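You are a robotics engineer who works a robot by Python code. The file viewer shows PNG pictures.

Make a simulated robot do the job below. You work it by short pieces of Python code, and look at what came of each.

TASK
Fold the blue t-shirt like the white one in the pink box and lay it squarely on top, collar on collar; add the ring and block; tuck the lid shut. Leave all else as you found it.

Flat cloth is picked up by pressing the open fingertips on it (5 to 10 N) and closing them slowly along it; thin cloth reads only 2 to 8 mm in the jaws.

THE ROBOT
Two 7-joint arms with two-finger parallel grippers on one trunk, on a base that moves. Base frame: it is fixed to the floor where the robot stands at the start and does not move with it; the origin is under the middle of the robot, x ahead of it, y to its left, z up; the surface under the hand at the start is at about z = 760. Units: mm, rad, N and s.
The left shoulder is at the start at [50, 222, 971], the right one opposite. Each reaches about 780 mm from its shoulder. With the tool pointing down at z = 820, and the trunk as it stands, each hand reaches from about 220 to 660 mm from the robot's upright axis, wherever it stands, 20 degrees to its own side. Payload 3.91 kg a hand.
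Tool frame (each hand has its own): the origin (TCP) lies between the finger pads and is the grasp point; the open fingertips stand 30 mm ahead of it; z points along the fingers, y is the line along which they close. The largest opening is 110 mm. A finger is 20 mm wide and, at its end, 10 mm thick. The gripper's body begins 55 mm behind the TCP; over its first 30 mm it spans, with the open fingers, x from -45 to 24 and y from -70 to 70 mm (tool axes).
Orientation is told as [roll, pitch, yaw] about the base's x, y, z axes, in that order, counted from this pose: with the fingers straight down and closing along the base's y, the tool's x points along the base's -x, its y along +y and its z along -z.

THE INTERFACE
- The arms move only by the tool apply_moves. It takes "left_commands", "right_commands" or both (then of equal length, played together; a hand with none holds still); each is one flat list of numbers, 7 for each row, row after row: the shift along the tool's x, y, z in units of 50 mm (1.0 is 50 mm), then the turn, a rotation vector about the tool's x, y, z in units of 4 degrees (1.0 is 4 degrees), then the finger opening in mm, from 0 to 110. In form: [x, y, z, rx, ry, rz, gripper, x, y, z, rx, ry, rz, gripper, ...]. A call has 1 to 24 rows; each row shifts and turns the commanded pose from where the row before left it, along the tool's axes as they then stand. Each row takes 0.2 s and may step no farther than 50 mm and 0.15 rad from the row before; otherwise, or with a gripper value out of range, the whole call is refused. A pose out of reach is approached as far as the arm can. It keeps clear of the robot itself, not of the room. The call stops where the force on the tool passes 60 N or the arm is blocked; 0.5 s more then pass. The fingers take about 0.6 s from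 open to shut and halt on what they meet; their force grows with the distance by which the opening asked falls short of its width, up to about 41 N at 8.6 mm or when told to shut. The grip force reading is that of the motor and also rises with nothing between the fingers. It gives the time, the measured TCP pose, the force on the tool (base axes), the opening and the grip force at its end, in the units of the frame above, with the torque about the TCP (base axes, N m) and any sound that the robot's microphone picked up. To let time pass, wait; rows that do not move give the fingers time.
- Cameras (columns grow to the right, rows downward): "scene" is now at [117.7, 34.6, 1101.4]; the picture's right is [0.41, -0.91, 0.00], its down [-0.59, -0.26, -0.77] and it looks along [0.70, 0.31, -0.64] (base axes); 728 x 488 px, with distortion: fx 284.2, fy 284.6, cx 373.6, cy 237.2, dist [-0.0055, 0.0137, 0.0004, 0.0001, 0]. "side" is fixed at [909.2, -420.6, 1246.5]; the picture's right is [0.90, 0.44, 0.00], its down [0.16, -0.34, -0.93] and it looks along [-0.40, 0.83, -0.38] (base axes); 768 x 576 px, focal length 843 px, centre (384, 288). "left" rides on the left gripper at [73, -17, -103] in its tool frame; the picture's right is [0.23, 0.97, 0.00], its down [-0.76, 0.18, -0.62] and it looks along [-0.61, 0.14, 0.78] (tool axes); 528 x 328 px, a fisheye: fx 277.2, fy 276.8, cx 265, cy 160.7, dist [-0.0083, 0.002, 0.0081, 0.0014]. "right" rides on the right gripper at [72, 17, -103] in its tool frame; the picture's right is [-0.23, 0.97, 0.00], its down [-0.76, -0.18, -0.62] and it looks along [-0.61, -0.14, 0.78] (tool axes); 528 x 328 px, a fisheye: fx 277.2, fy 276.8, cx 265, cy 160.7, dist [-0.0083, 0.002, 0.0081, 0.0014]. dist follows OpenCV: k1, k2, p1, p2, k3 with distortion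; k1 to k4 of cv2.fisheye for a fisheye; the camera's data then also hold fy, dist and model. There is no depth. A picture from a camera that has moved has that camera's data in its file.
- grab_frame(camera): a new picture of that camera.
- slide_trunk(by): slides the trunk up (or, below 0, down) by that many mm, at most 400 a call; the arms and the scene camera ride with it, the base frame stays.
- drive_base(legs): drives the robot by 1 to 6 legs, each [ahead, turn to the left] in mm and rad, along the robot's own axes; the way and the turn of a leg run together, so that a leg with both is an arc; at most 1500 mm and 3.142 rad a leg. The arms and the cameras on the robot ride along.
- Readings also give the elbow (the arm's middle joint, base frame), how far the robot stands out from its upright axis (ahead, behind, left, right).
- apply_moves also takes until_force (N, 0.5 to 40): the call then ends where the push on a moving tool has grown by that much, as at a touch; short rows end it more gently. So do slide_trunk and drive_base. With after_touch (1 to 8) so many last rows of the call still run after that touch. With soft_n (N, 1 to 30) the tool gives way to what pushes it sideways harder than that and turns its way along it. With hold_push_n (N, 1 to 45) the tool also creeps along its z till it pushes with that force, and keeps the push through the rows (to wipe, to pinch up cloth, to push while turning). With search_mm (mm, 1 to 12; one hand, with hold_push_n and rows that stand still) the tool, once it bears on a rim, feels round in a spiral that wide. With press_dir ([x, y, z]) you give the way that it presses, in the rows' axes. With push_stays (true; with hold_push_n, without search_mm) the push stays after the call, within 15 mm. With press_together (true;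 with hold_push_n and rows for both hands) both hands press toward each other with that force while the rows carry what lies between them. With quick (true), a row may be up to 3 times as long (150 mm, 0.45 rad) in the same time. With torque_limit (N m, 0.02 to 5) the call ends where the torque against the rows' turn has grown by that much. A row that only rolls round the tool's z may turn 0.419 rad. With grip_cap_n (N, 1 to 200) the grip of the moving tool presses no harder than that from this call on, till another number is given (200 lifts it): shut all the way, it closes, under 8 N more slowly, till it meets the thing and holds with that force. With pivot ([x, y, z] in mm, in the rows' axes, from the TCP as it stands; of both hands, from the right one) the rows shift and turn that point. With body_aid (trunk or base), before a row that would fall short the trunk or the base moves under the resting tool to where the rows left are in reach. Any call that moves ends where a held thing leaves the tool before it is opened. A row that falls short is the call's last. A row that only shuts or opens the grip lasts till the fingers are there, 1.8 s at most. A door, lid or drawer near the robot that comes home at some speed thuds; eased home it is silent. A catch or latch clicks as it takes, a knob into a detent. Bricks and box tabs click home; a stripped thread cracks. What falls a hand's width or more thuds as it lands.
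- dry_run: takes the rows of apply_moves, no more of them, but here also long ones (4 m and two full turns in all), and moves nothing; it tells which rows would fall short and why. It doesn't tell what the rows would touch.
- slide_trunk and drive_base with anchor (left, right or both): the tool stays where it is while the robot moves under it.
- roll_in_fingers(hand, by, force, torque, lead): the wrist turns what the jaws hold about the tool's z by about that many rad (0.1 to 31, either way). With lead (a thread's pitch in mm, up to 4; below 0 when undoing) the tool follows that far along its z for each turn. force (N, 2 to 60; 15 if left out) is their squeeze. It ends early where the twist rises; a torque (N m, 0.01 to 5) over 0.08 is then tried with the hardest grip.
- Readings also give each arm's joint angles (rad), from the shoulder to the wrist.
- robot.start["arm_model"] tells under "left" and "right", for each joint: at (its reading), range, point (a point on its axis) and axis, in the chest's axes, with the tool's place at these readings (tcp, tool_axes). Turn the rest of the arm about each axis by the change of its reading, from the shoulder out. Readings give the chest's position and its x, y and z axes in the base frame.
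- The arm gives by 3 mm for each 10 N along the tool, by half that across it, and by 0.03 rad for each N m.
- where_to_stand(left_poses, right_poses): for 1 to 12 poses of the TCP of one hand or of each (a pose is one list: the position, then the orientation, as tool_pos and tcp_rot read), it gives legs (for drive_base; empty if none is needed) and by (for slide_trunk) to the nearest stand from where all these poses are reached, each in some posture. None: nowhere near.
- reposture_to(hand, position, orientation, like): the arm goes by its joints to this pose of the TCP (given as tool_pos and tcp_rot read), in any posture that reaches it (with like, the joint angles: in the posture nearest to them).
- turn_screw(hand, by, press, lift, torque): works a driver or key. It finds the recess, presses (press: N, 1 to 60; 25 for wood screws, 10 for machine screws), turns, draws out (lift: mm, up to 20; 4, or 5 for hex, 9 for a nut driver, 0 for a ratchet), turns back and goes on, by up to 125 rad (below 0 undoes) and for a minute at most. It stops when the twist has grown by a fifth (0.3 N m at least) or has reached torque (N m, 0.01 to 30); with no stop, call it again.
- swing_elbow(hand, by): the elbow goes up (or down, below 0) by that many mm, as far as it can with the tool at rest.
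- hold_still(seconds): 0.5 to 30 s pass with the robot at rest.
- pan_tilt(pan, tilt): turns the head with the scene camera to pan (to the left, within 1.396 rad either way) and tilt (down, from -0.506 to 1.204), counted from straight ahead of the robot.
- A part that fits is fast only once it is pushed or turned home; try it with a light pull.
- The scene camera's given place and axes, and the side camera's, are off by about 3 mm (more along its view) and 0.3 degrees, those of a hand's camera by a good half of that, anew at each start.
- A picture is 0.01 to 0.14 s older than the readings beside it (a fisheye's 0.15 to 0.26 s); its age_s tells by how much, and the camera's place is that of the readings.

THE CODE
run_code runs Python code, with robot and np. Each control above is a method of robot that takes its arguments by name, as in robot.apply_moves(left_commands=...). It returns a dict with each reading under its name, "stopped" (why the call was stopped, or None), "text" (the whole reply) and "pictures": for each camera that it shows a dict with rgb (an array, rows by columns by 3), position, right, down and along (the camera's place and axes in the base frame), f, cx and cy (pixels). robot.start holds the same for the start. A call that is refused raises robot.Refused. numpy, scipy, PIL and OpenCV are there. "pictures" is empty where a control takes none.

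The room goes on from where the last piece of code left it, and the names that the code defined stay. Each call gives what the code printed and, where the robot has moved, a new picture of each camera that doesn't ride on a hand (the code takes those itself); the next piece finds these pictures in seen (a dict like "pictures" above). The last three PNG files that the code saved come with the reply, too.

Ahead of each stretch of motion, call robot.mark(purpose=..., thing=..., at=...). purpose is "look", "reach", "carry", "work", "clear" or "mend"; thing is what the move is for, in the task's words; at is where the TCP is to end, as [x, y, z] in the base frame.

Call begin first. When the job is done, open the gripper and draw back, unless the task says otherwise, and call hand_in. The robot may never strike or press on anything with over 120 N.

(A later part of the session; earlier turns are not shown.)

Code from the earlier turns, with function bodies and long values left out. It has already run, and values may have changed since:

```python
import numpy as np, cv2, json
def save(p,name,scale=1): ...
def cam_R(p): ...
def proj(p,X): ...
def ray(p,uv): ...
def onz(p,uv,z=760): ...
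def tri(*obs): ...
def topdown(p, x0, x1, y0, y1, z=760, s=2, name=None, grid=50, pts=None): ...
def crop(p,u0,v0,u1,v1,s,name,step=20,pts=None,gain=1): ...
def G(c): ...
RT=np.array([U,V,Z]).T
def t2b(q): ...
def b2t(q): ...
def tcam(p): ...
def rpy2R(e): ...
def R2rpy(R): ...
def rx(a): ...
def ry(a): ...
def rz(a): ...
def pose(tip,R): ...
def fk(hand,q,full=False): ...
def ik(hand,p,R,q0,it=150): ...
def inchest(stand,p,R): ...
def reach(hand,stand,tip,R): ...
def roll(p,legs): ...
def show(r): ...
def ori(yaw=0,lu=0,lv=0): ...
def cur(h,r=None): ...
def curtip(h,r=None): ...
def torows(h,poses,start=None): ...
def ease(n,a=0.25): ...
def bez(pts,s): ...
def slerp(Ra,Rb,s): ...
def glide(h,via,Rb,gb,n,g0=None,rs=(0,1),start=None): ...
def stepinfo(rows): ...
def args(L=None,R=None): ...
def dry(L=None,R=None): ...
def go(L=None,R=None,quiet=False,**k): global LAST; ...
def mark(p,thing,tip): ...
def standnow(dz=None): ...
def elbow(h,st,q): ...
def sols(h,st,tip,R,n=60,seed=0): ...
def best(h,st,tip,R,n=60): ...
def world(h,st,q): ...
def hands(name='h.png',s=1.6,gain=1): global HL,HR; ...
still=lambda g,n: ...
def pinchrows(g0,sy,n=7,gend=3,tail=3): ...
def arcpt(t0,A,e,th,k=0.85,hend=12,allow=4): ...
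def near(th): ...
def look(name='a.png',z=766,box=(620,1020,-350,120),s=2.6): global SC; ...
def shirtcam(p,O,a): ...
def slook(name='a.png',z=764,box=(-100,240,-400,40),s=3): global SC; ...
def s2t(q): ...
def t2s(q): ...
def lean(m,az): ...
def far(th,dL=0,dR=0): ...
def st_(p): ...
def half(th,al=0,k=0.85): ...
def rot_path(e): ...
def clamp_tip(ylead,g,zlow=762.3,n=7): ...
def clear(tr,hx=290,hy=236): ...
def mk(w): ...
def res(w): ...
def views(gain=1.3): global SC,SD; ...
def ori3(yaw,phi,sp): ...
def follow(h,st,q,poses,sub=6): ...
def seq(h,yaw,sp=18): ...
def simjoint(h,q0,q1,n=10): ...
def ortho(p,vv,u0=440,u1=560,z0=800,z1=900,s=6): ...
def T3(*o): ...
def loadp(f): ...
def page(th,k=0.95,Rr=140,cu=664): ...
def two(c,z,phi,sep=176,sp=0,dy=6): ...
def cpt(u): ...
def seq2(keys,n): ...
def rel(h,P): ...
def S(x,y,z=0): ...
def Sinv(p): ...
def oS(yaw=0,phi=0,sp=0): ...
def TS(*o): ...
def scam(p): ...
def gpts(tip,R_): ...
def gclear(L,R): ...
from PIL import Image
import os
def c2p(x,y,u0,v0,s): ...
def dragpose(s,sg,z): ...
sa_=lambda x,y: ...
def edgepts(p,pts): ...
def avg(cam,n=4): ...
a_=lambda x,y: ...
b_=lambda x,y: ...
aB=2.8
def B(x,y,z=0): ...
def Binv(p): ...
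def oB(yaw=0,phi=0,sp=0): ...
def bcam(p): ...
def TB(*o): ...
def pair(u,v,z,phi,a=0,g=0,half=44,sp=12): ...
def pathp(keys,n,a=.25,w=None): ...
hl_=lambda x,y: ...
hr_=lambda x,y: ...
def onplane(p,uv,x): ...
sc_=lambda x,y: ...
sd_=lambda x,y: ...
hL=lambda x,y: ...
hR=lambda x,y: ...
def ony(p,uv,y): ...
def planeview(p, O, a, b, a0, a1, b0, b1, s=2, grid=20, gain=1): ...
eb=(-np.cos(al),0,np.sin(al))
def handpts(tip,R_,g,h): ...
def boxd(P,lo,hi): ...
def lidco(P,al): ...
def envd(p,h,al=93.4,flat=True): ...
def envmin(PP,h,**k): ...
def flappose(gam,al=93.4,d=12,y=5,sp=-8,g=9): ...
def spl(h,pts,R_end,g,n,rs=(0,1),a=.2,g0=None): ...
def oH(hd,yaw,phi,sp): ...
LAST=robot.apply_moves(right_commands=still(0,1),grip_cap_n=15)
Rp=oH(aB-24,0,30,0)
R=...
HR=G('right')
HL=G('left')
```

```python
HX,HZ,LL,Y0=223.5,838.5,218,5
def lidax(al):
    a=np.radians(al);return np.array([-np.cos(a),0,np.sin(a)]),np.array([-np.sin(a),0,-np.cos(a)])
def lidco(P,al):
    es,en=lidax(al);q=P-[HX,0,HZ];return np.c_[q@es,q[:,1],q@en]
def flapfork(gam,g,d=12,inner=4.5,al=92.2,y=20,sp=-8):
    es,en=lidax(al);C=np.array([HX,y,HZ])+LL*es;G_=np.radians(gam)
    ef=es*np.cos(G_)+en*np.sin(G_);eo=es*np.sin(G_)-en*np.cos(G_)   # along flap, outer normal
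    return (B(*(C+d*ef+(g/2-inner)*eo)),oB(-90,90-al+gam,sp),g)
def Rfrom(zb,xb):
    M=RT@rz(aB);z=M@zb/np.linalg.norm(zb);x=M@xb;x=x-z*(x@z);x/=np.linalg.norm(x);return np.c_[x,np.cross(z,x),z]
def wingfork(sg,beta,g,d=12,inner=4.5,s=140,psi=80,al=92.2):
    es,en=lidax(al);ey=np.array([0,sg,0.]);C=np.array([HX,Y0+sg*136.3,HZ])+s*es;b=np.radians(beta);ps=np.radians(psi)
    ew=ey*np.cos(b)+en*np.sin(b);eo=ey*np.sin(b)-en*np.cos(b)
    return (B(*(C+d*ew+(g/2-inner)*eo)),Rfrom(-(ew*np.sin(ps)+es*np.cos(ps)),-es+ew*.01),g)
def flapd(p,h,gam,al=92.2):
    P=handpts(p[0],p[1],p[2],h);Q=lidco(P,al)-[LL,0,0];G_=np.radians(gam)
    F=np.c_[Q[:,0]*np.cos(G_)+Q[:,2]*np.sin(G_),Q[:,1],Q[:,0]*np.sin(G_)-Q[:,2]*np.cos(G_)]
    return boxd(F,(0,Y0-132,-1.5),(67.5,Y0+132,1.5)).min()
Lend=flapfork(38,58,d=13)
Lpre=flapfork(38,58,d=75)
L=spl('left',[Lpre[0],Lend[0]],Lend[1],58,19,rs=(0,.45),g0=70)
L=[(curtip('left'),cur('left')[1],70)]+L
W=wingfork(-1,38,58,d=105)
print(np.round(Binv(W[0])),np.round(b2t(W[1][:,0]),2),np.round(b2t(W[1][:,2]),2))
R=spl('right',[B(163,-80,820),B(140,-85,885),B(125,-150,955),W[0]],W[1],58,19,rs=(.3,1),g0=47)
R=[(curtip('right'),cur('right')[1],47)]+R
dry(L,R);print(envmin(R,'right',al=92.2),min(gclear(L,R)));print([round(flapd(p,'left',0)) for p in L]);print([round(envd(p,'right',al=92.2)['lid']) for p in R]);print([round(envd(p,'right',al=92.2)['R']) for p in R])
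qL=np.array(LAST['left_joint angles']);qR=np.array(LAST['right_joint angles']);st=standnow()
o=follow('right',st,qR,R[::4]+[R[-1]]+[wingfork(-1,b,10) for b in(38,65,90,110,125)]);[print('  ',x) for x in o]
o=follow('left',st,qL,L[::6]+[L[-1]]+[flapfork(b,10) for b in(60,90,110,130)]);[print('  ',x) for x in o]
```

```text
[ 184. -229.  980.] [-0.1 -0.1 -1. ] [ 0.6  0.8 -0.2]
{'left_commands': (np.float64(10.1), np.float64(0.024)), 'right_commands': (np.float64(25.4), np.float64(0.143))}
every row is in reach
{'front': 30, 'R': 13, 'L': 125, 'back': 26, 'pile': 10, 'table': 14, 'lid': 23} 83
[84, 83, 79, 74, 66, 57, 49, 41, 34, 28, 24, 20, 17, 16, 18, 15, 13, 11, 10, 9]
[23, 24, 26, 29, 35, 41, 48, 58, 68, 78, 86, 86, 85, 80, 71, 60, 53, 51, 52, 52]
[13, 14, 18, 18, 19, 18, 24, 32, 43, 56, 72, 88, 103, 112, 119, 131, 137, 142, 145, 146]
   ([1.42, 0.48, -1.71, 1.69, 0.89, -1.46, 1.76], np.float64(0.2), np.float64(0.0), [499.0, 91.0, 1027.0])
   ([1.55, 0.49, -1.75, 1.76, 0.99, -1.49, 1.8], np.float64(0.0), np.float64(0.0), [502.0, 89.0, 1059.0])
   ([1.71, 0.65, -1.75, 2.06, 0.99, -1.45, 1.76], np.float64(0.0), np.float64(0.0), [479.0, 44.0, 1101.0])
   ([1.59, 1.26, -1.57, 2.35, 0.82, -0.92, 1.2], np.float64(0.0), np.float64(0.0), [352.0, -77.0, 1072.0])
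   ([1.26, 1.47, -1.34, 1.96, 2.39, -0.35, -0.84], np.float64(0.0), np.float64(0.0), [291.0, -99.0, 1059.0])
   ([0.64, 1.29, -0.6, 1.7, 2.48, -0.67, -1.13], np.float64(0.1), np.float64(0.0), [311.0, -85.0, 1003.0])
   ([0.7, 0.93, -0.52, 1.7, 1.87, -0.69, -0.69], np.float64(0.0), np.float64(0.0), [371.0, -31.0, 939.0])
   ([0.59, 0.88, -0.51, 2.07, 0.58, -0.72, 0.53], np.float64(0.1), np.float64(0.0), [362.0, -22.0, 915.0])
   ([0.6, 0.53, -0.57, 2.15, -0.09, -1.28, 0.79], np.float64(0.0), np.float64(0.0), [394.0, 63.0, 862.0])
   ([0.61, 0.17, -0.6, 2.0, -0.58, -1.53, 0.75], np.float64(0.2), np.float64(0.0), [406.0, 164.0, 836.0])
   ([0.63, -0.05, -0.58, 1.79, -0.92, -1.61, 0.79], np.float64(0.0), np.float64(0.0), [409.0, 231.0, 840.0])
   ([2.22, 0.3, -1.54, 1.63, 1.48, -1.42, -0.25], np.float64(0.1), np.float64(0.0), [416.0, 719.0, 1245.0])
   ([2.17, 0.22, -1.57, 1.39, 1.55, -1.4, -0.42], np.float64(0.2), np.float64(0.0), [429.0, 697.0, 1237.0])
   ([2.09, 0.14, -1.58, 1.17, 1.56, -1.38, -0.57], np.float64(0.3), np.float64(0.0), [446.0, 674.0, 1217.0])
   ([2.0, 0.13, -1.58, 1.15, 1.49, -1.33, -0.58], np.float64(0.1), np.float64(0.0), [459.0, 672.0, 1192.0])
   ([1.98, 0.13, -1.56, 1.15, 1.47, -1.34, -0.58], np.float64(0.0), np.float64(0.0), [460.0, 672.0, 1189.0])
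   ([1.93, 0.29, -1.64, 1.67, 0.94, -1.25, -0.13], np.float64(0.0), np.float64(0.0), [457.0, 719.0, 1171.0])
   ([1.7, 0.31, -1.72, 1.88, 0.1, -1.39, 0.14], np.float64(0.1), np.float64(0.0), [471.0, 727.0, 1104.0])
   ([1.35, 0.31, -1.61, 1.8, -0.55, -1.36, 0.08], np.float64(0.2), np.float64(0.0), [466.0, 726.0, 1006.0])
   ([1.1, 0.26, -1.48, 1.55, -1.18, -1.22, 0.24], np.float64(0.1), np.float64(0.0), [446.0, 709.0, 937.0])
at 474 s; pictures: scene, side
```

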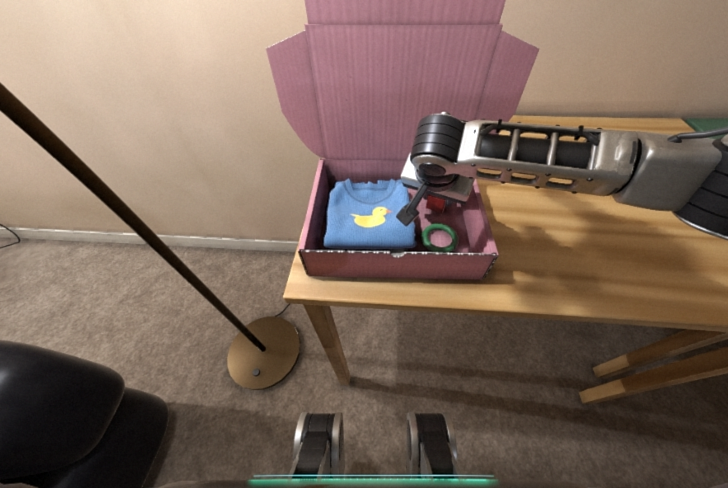

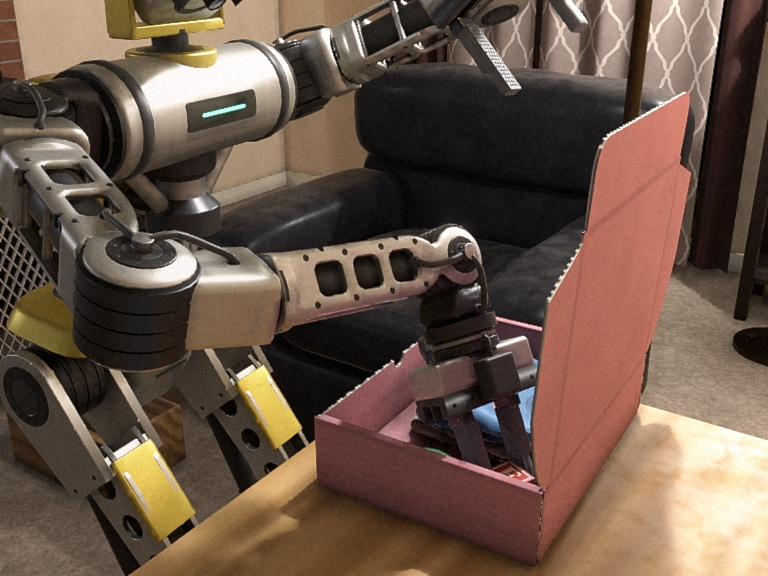

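```python
def psib(b): return float(np.interp(b,[38,70,105,130],[52,60,76,80]))
W=wingfork(-1,38,58,d=100,s=150,psi=52)
R=spl('right',[B(163,-80,820),B(140,-85,885),B(130,-150,950),W[0]],W[1],58,17,rs=(.3,1),g0=47)
R=[(curtip('right'),cur('right')[1],47)]+R
L=spl('left',[Lpre[0],Lend[0]],Lend[1],58,17,rs=(0,.45),g0=70)
L=[(curtip('left'),cur('left')[1],70)]+L
dry(L,R);print(envmin(R,'right',al=92.2),min(gclear(L,R)));print([round(flapd(p,'left',0)) for p in L])
WW=[wingfork(-1,b,10,s=128,psi=psib(b)) for b in(38,65,90,110,125)]
o=follow('right',st,qR,R[::4]+[R[-1]]+WW);[print('  ',x) for x in o]
for gam in(60,80,100,110):print(gam,[round(flapd(p,'right',gam)) for p in WW])
```

```text
{'left_commands': (np.float64(11.2), np.float64(0.026)), 'right_commands': (np.float64(28.1), np.float64(0.143))}
every row is in reach
{'front': 30, 'R': 13, 'L': 125, 'back': 26, 'pile': 10, 'table': 14, 'lid': 23} 76
[84, 82, 78, 71, 62, 52, 44, 36, 29, 24, 20, 16, 16, 16, 14, 12, 10, 9]
   ([1.42, 0.48, -1.71, 1.69, 0.89, -1.46, 1.76], np.float64(0.2), np.float64(0.0), [499.0, 91.0, 1027.0])
   ([1.57, 0.49, -1.76, 1.78, 1.01, -1.49, 1.8], np.float64(0.1), np.float64(0.0), [502.0, 89.0, 1066.0])
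   ([1.74, 0.73, -1.71, 2.07, 1.07, -1.4, 1.57], np.float64(0.0), np.float64(0.0), [467.0, 26.0, 1106.0])
   ([1.68, 1.24, -1.5, 2.14, 1.36, -1.0, 0.59], np.float64(0.0), np.float64(0.0), [355.0, -75.0, 1083.0])
   ([1.5, 1.24, -1.28, 1.66, 1.99, -1.01, -0.51], np.float64(0.0), np.float64(0.0), [357.0, -74.0, 1067.0])
   ([1.39, 1.21, -1.13, 1.63, 1.97, -1.06, -0.53], np.float64(0.0), np.float64(0.0), [362.0, -71.0, 1055.0])
   ([1.34, 0.98, -1.12, 1.61, 1.75, -0.99, -0.34], np.float64(0.0), np.float64(0.0), [416.0, -32.0, 1036.0])
   ([1.31, 1.03, -1.18, 1.97, 0.99, -0.9, 0.63], np.float64(0.0), np.float64(0.0), [403.0, -43.0, 1032.0])
   ([1.22, 0.84, -1.22, 2.11, 0.31, -1.34, 1.26], np.float64(0.0), np.float64(0.0), [437.0, -4.0, 1003.0])
   ([1.23, 0.59, -1.34, 1.99, 0.0, -1.76, 1.46], np.float64(0.0), np.float64(0.0), [477.0, 60.0, 988.0])
   ([0.99, 0.3, -1.06, 1.79, -0.42, -1.93, 1.22], np.float64(0.2), np.float64(0.0), [473.0, 137.0, 918.0])
60 [38, 31, 46, 49, 40]
80 [19, 18, 29, 33, 24]
100 [16, 4, 10, 11, 8]
110 [25, 16, 12, 3, 2]
at 474 s; pictures: scene, side
```

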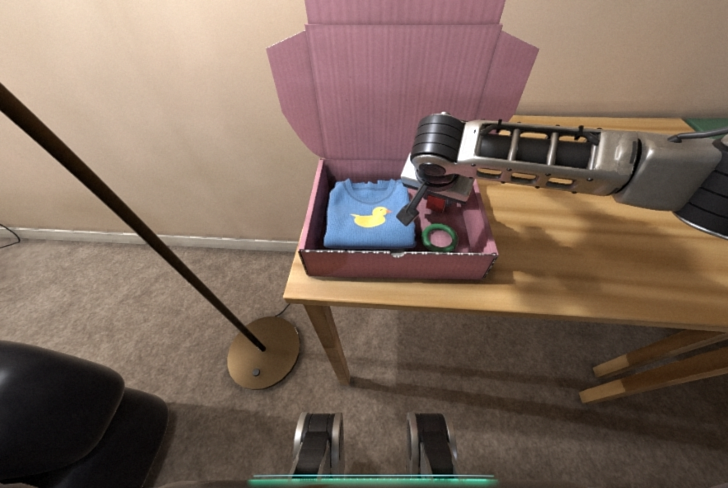

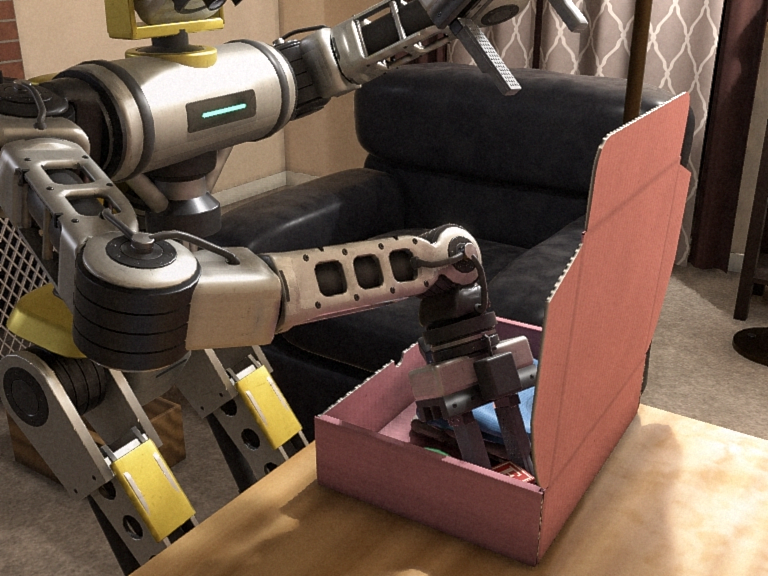

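```python
mark('reach','lid',Lend[0])
go(L,R)
hands('h1.png',1.3,1.1);SD=G('side');crop(SD,480,40,740,330,3.4,'s.png',gain=1.1)
```

```text
t 478.0 stopped None
left tip [ 759.6  425.5 1081.3] z [0.59, -0.11, -0.8] y [0.81, 0.04, 0.59] F [-2.5 -0.1  1.2] gap 58.5 gf 0.0 elb [ 473.2  669.3 1157. ]
right tip [714.6 177.8 990.4] z [0.43, 0.64, -0.63] y [-0.82, 0.58, 0.03] F [-0.6 -1.5 -0.3] gap 58.5 gf 0.0 elb [ 361.8  -71.7 1058. ]
stand [155.5 411.1] 4.13 chest z 1069.9
at 478 s; pictures: scene, side, h1.png, s.png
```

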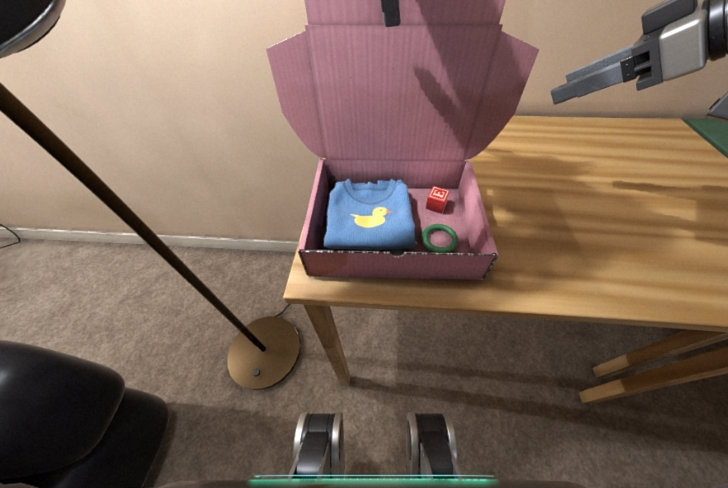

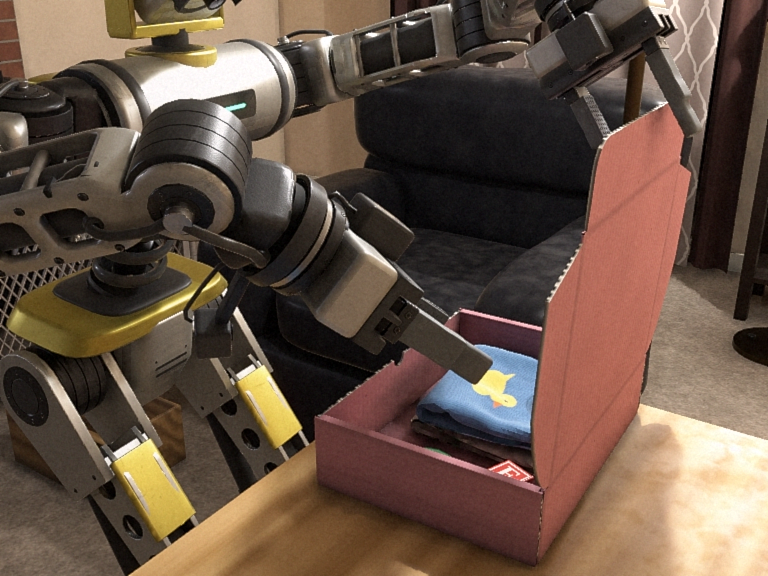

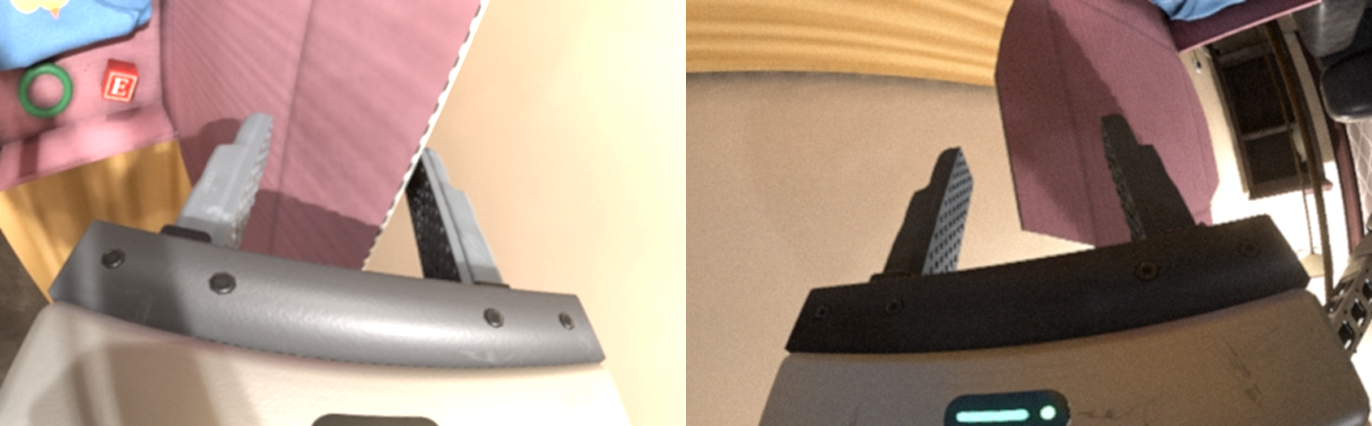

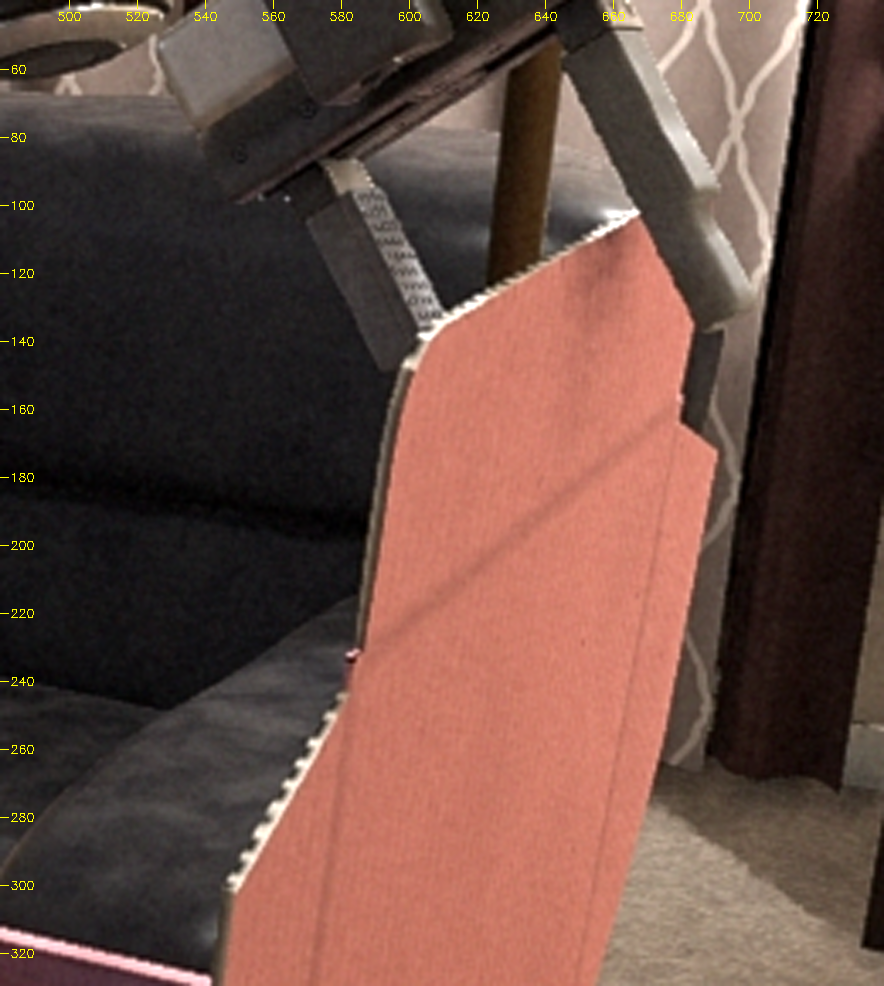

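```python
fl=sorted(f for f in os.listdir('pics') if f.endswith('left.png'));print(fl[-3:])
HLp=loadp('pics/'+fl[-2])
def line2d(obs_):
    A=[];b=[]
    for p,uv in obs_:
        q=bcam(p);d=ray(q,[uv])[0];n=np.array([-d[2],d[0]]);n/=np.linalg.norm(n);A.append(n);b.append(n@q['position'][[0,2]])
    s,res,_,_=np.linalg.lstsq(np.array(A),np.array(b),rcond=None);return np.round(s,1),np.round(np.array(A)@s-b,1)
f26=lambda x,y:(HLp,c2p(x,y,0,0,2.6));f13=lambda x,y:(HL,c2p(x,y,0,0,1.3))
print('crease',line2d([f26(714,2),f26(672,180),f26(630,368),f13(313,2),f13(290,130),f13(268,250)]))
print('top',line2d([f26(906,2),f26(818,230),f26(738,425),f13(484,2),f13(430,130),f13(368,262)]))
Image.fromarray(planeview(HL,(HX-1.5,0,HZ),(0,1,0),lidax(92.2)[0],-150,150,150,300,s=4,gain=1.1)).save('lid1.png')
Image.fromarray(planeview(HR,(HX-1.5,0,HZ),(0,1,0),lidax(92.2)[0],-220,100,0,240,s=3.5,gain=1.6)).save('lid2.png')
```

```text
['639_left.png', '675_left.png', '683_left.png']
crease (array([ 230.9, 1055.5]), array([ 1.7,  0.1, -1.5, -1.2, -1.3,  2.2]))
top (array([ 245.4, 1115.4]), array([ 0.2, -0.2, -0. ,  0. , -0.1,  0.1]))
at 478 s; pictures: lid1.png, lid2.png
```

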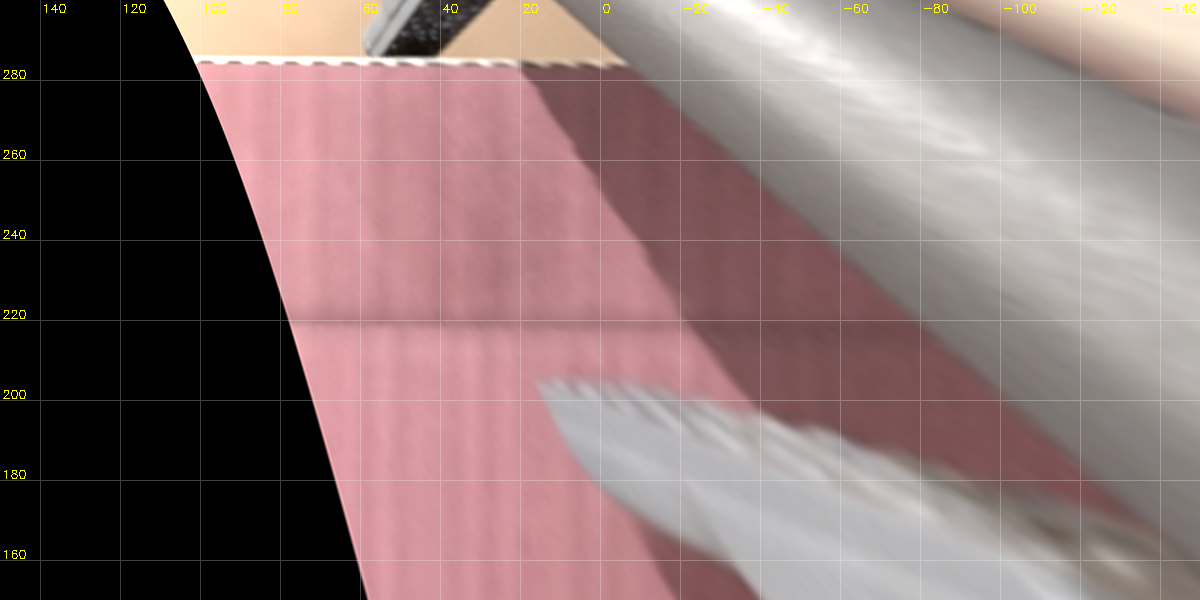

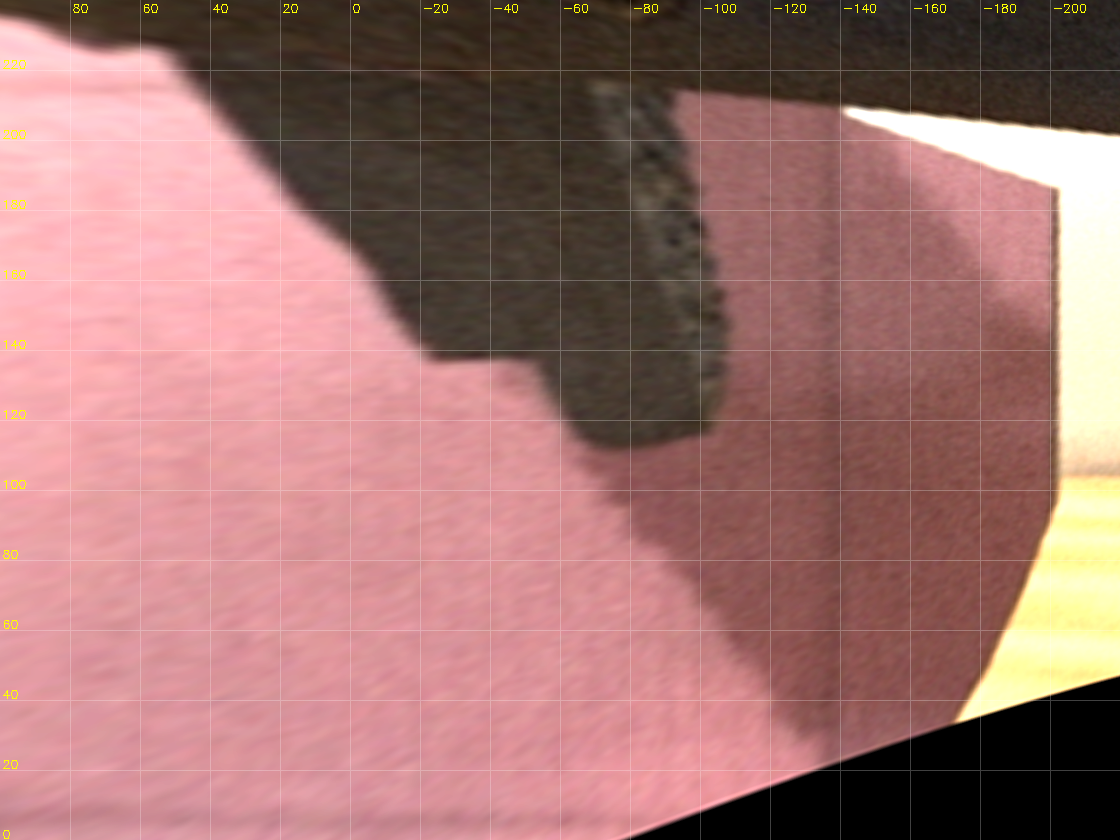

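```python
e=ease(19,.25);gs=38+94*e
L=[flapfork(g_,float(np.interp(i,[0,1,2,3,4,5],[50,42,33,24,16,11])),d=float(np.interp(g_,[38,90,110,132],[13,11,13,18])),inner=5) for i,g_ in enumerate(gs)]
dry(L,None);print([round(envd(p,'left',al=92.2,flat=False)['lid']) for p in L]);print(envmin(L,'left',al=92.2,flat=False))
Rn=(curtip('right'),cur('right')[1],58);print(min(gclear(L,[Rn]*len(L))))
```

```text
{'left_commands': (np.float64(8.6), np.float64(0.115))}
every row is in reach
[10, 10, 10, 10, 10, 10, 9, 9, 9, 8, 7, 6, 4, 3, 2, 2, 1, 0, 0]
{'front': 44, 'R': 143, 'L': 57, 'back': 91, 'pile': 38, 'table': 89, 'lid': 0}
189
at 478 s; pictures: scene, side
```

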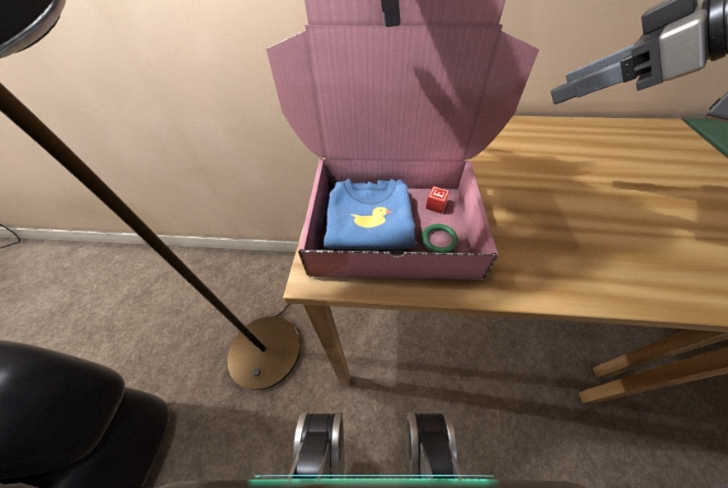

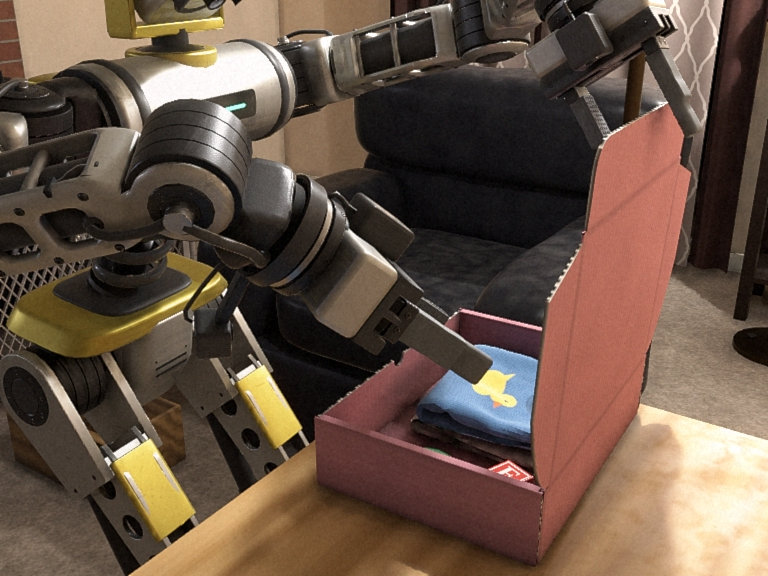

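```python
def flaprow(g_,g): return flapfork(g_,g,d=float(np.interp(g_,[38,90,110,132],[13,11,13,18])),inner=5)
gs=38+50*ease(11,.3)
L=[flaprow(g_,float(np.interp(i,[0,1,2,3,4,5],[50,42,33,24,16,11]))) for i,g_ in enumerate(gs)]
mark('work','lid',flaprow(130,11)[0])
go(L,None)
hands('h1.png',1.3,1.1);SD=G('side');crop(SD,440,40,740,330,3.4,'s.png',gain=1.1)
print(LAST['left_wrist_torque'])
```

```text
t 480.2 stopped stopped in row 7 (left hand): the held thing left the tool; the commanded pose is now the measured one
left tip [ 734.6  425.2 1065.9] z [0.93, -0.09, -0.36] y [0.36, 0.02, 0.93] F [-3.9 -0.8  3.9] gap 10.9 gf 2.6 elb [ 467.7  726.1 1130. ]
right tip [714.1 177.7 990.6] z [0.43, 0.64, -0.63] y [-0.81, 0.58, 0.03] F [-2.  -2.3 -0.9] gap 58.5 gf 0.0 elb [ 361.8  -71.7 1058. ]
stand [155.5 411.1] 4.13 chest z 1070.2
[-0.03, -0.04, -0.07]
at 480 s; pictures: scene, side, h1.png, s.png
```

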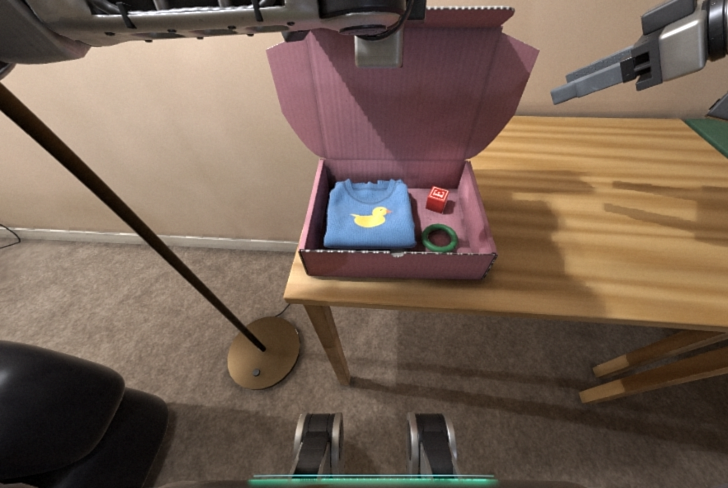

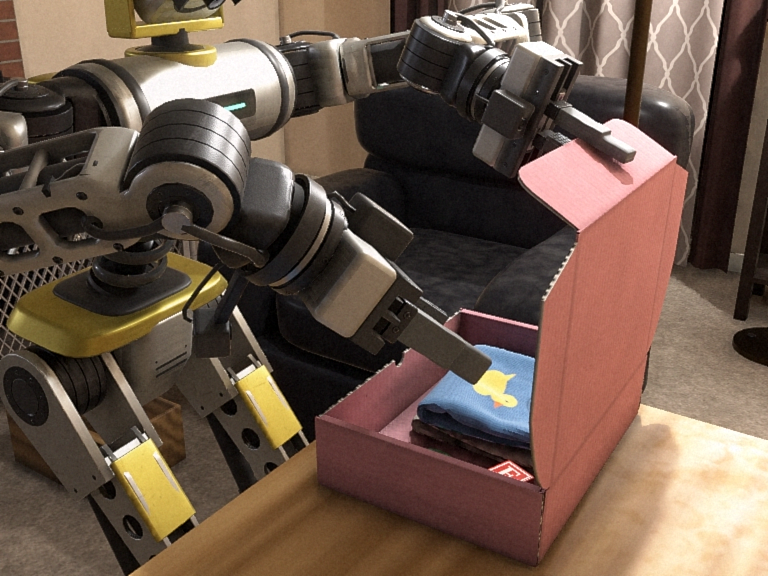

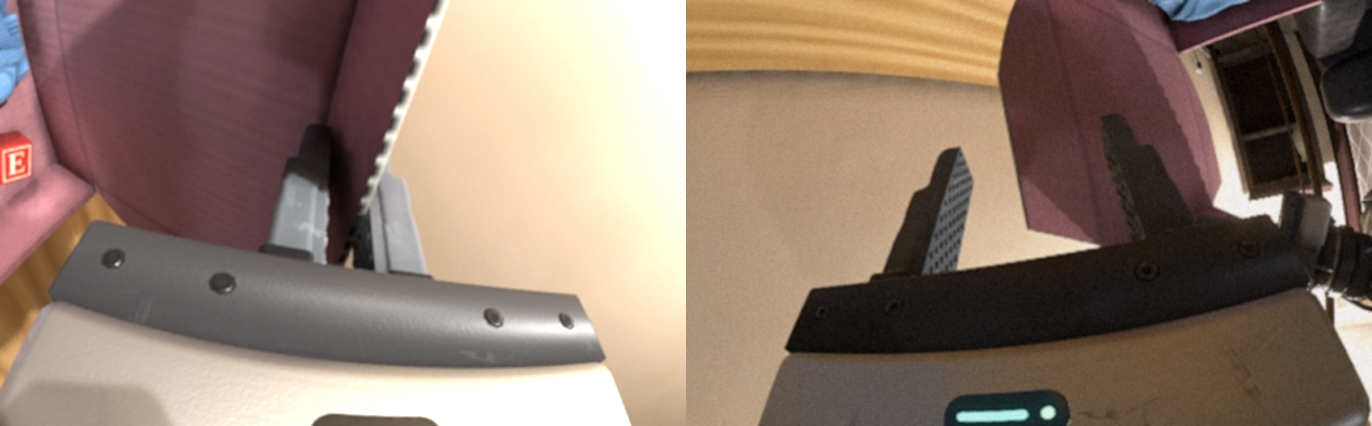

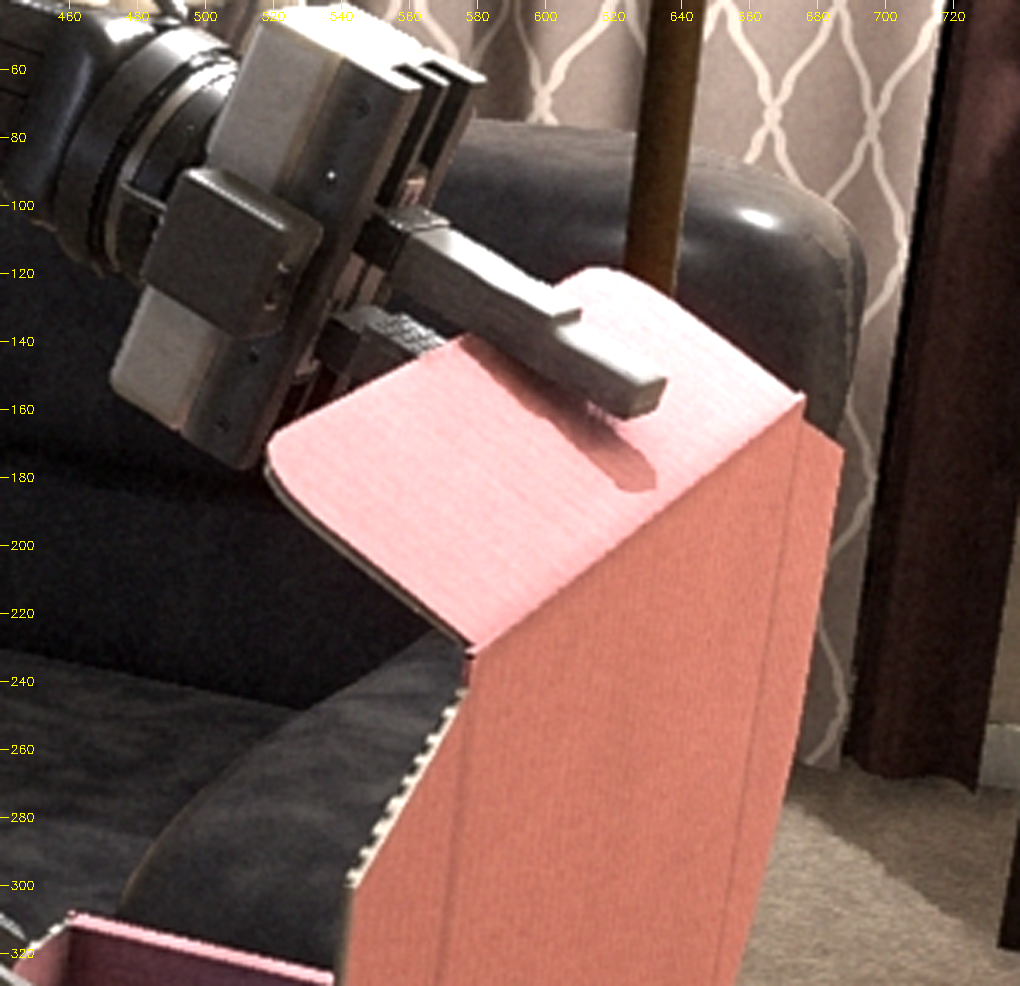

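```python
gs=71+61*ease(13,.3)
L=[flaprow(g_,11) for g_ in gs]
dry(L,None)
go(L,None)
hands('h1.png',1.3,1.1);SD=G('side');crop(SD,400,100,740,400,3.2,'s.png',gain=1.1)
print(LAST['left_wrist_torque'])
```

```text
{'left_commands': (np.float64(5.7), np.float64(0.117))}
every row is in reach
t 483.0 stopped None
left tip [ 733.1  424.3 1044.9] z [0.76, -0.1, 0.64] y [-0.64, -0.03, 0.77] F [-3.7  0.3  2.7] gap 10.5 gf 1.8 elb [ 481.4  688.7 1039. ]
right tip [714.  177.8 990.4] z [0.43, 0.64, -0.63] y [-0.81, 0.58, 0.03] F [-2.9 -2.1 -1. ] gap 58.5 gf 0.1 elb [ 361.8  -71.7 1059. ]
stand [155.5 411.2] 4.13 chest z 1070.5
[-0.05, 0.34, -0.21]
at 483 s; pictures: scene, side, h1.png, s.png
```

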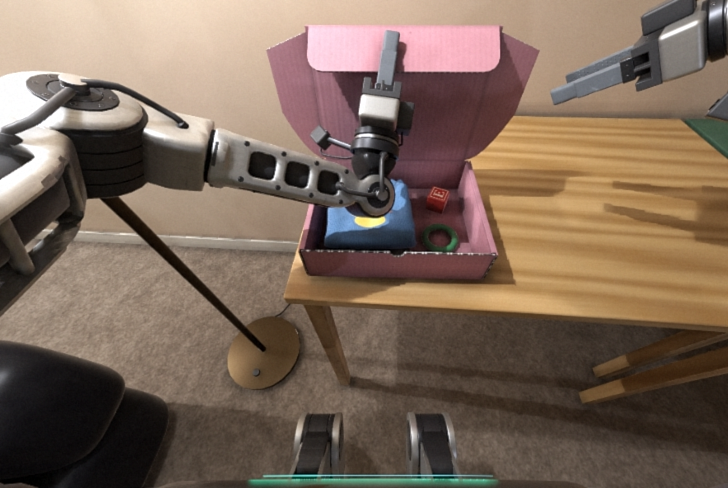

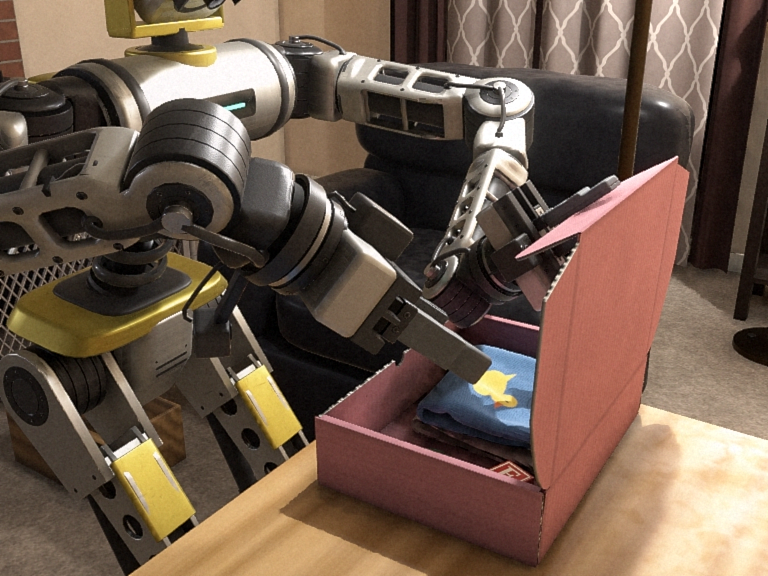

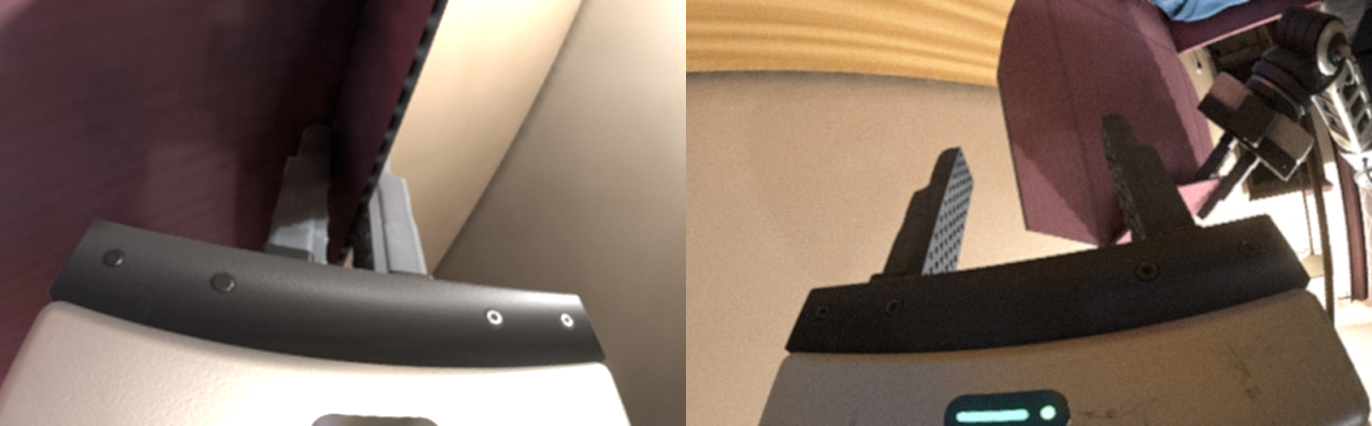

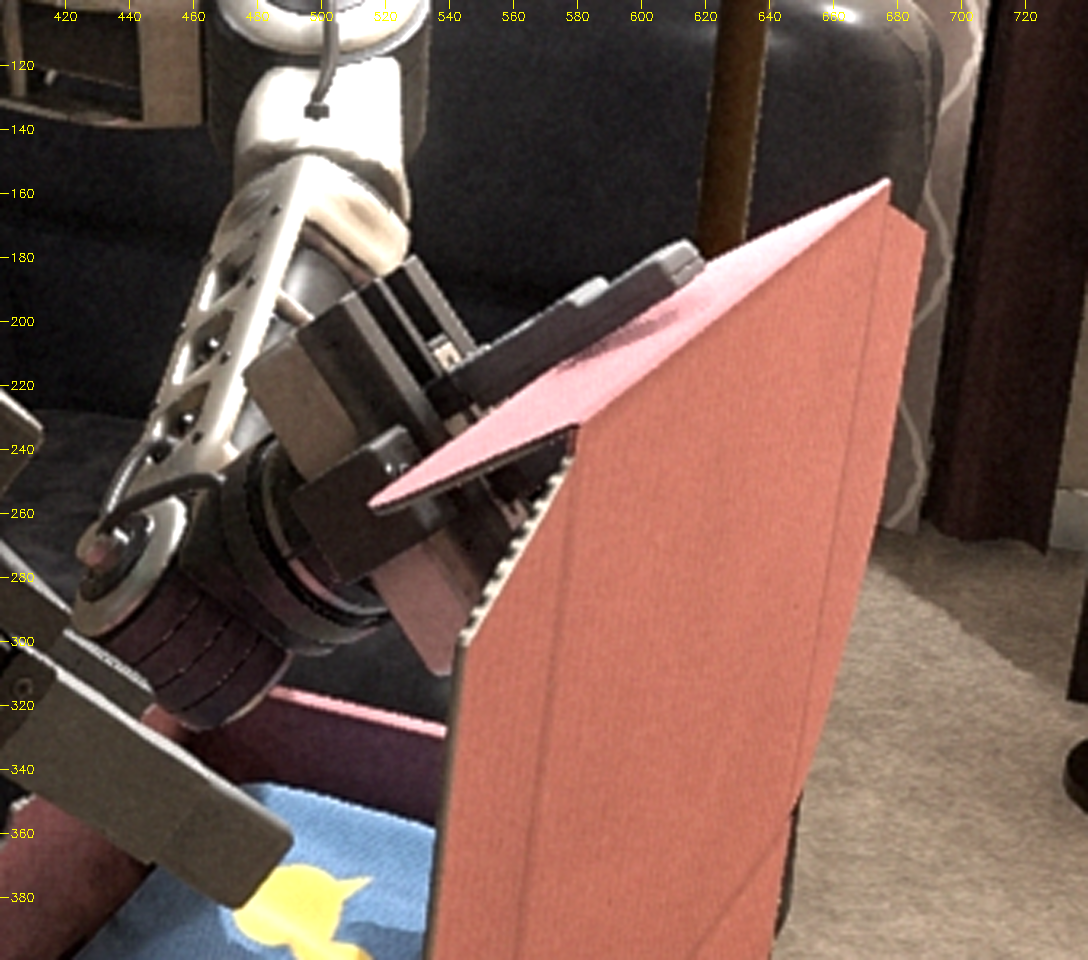

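```python
def flapang(px):
    # right free corner of the flap in the side picture -> fold angle
    a=ony(SD,px,Y0-125);return a
def lidproj(al,gam,bl,br):
    es,en=lidax(al);H=np.array([HX,Y0,HZ]);ey=np.array([0,1,0.]);G_=np.radians(gam);ef=es*np.cos(G_)+en*np.sin(G_)
    out=dict(cL=H+LL*es+136*ey,cR=H+LL*es-136*ey,fL=H+LL*es+67*ef+115*ey,fR=H+LL*es+67*ef-115*ey,fRs=H+LL*es+50*ef-132*ey,fLs=H+LL*es+50*ef+132*ey)
    for sg,b,n in((1,bl,'L'),(-1,br,'R')):
        b=np.radians(b);ew=sg*ey*np.cos(b)+en*np.sin(b)
        out['w'+n]=H+sg*136.3*ey+189*es+63.5*ew;out['m'+n]=H+sg*136.3*ey+95*es+63*ew
    return {k:t2b(B(*v)) for k,v in out.items()}
L=[flapfork(g_,g,d=d_,inner=5) for g_,g,d_ in((131,20,19),(128,32,20),(124,44,22),(120,54,24),(117,60,26))]
go(L,None)
SC=G('scene');SD=G('side')
pts=[lidproj(91.5,g_,0,0)[k] for g_ in(60,70,80,90,100,110,120) for k in('fR','fRs','cR','cL','fL')]
crop(SD,400,100,740,400,3.2,'s.png',gain=1.1,pts=pts);crop(SC,260,0,560,130,4,'c.png',pts=pts)
```

```text
t 484.5 stopped None
left tip [ 714.3  422.7 1066.3] z [0.91, -0.1, 0.41] y [-0.42, -0.02, 0.91] F [-3.2 -0.4 -1.7] gap 60.2 gf 0.4 elb [ 477.5  714.4 1069. ]
right tip [714.5 177.7 990.3] z [0.43, 0.64, -0.63] y [-0.81, 0.58, 0.03] F [-3.1 -1.2 -1.8] gap 58.5 gf 0.0 elb [ 361.8  -71.7 1057.9]
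stand [155.5 411.1] 4.13 chest z 1069.4
at 484 s; pictures: scene, side, s.png, c.png
```

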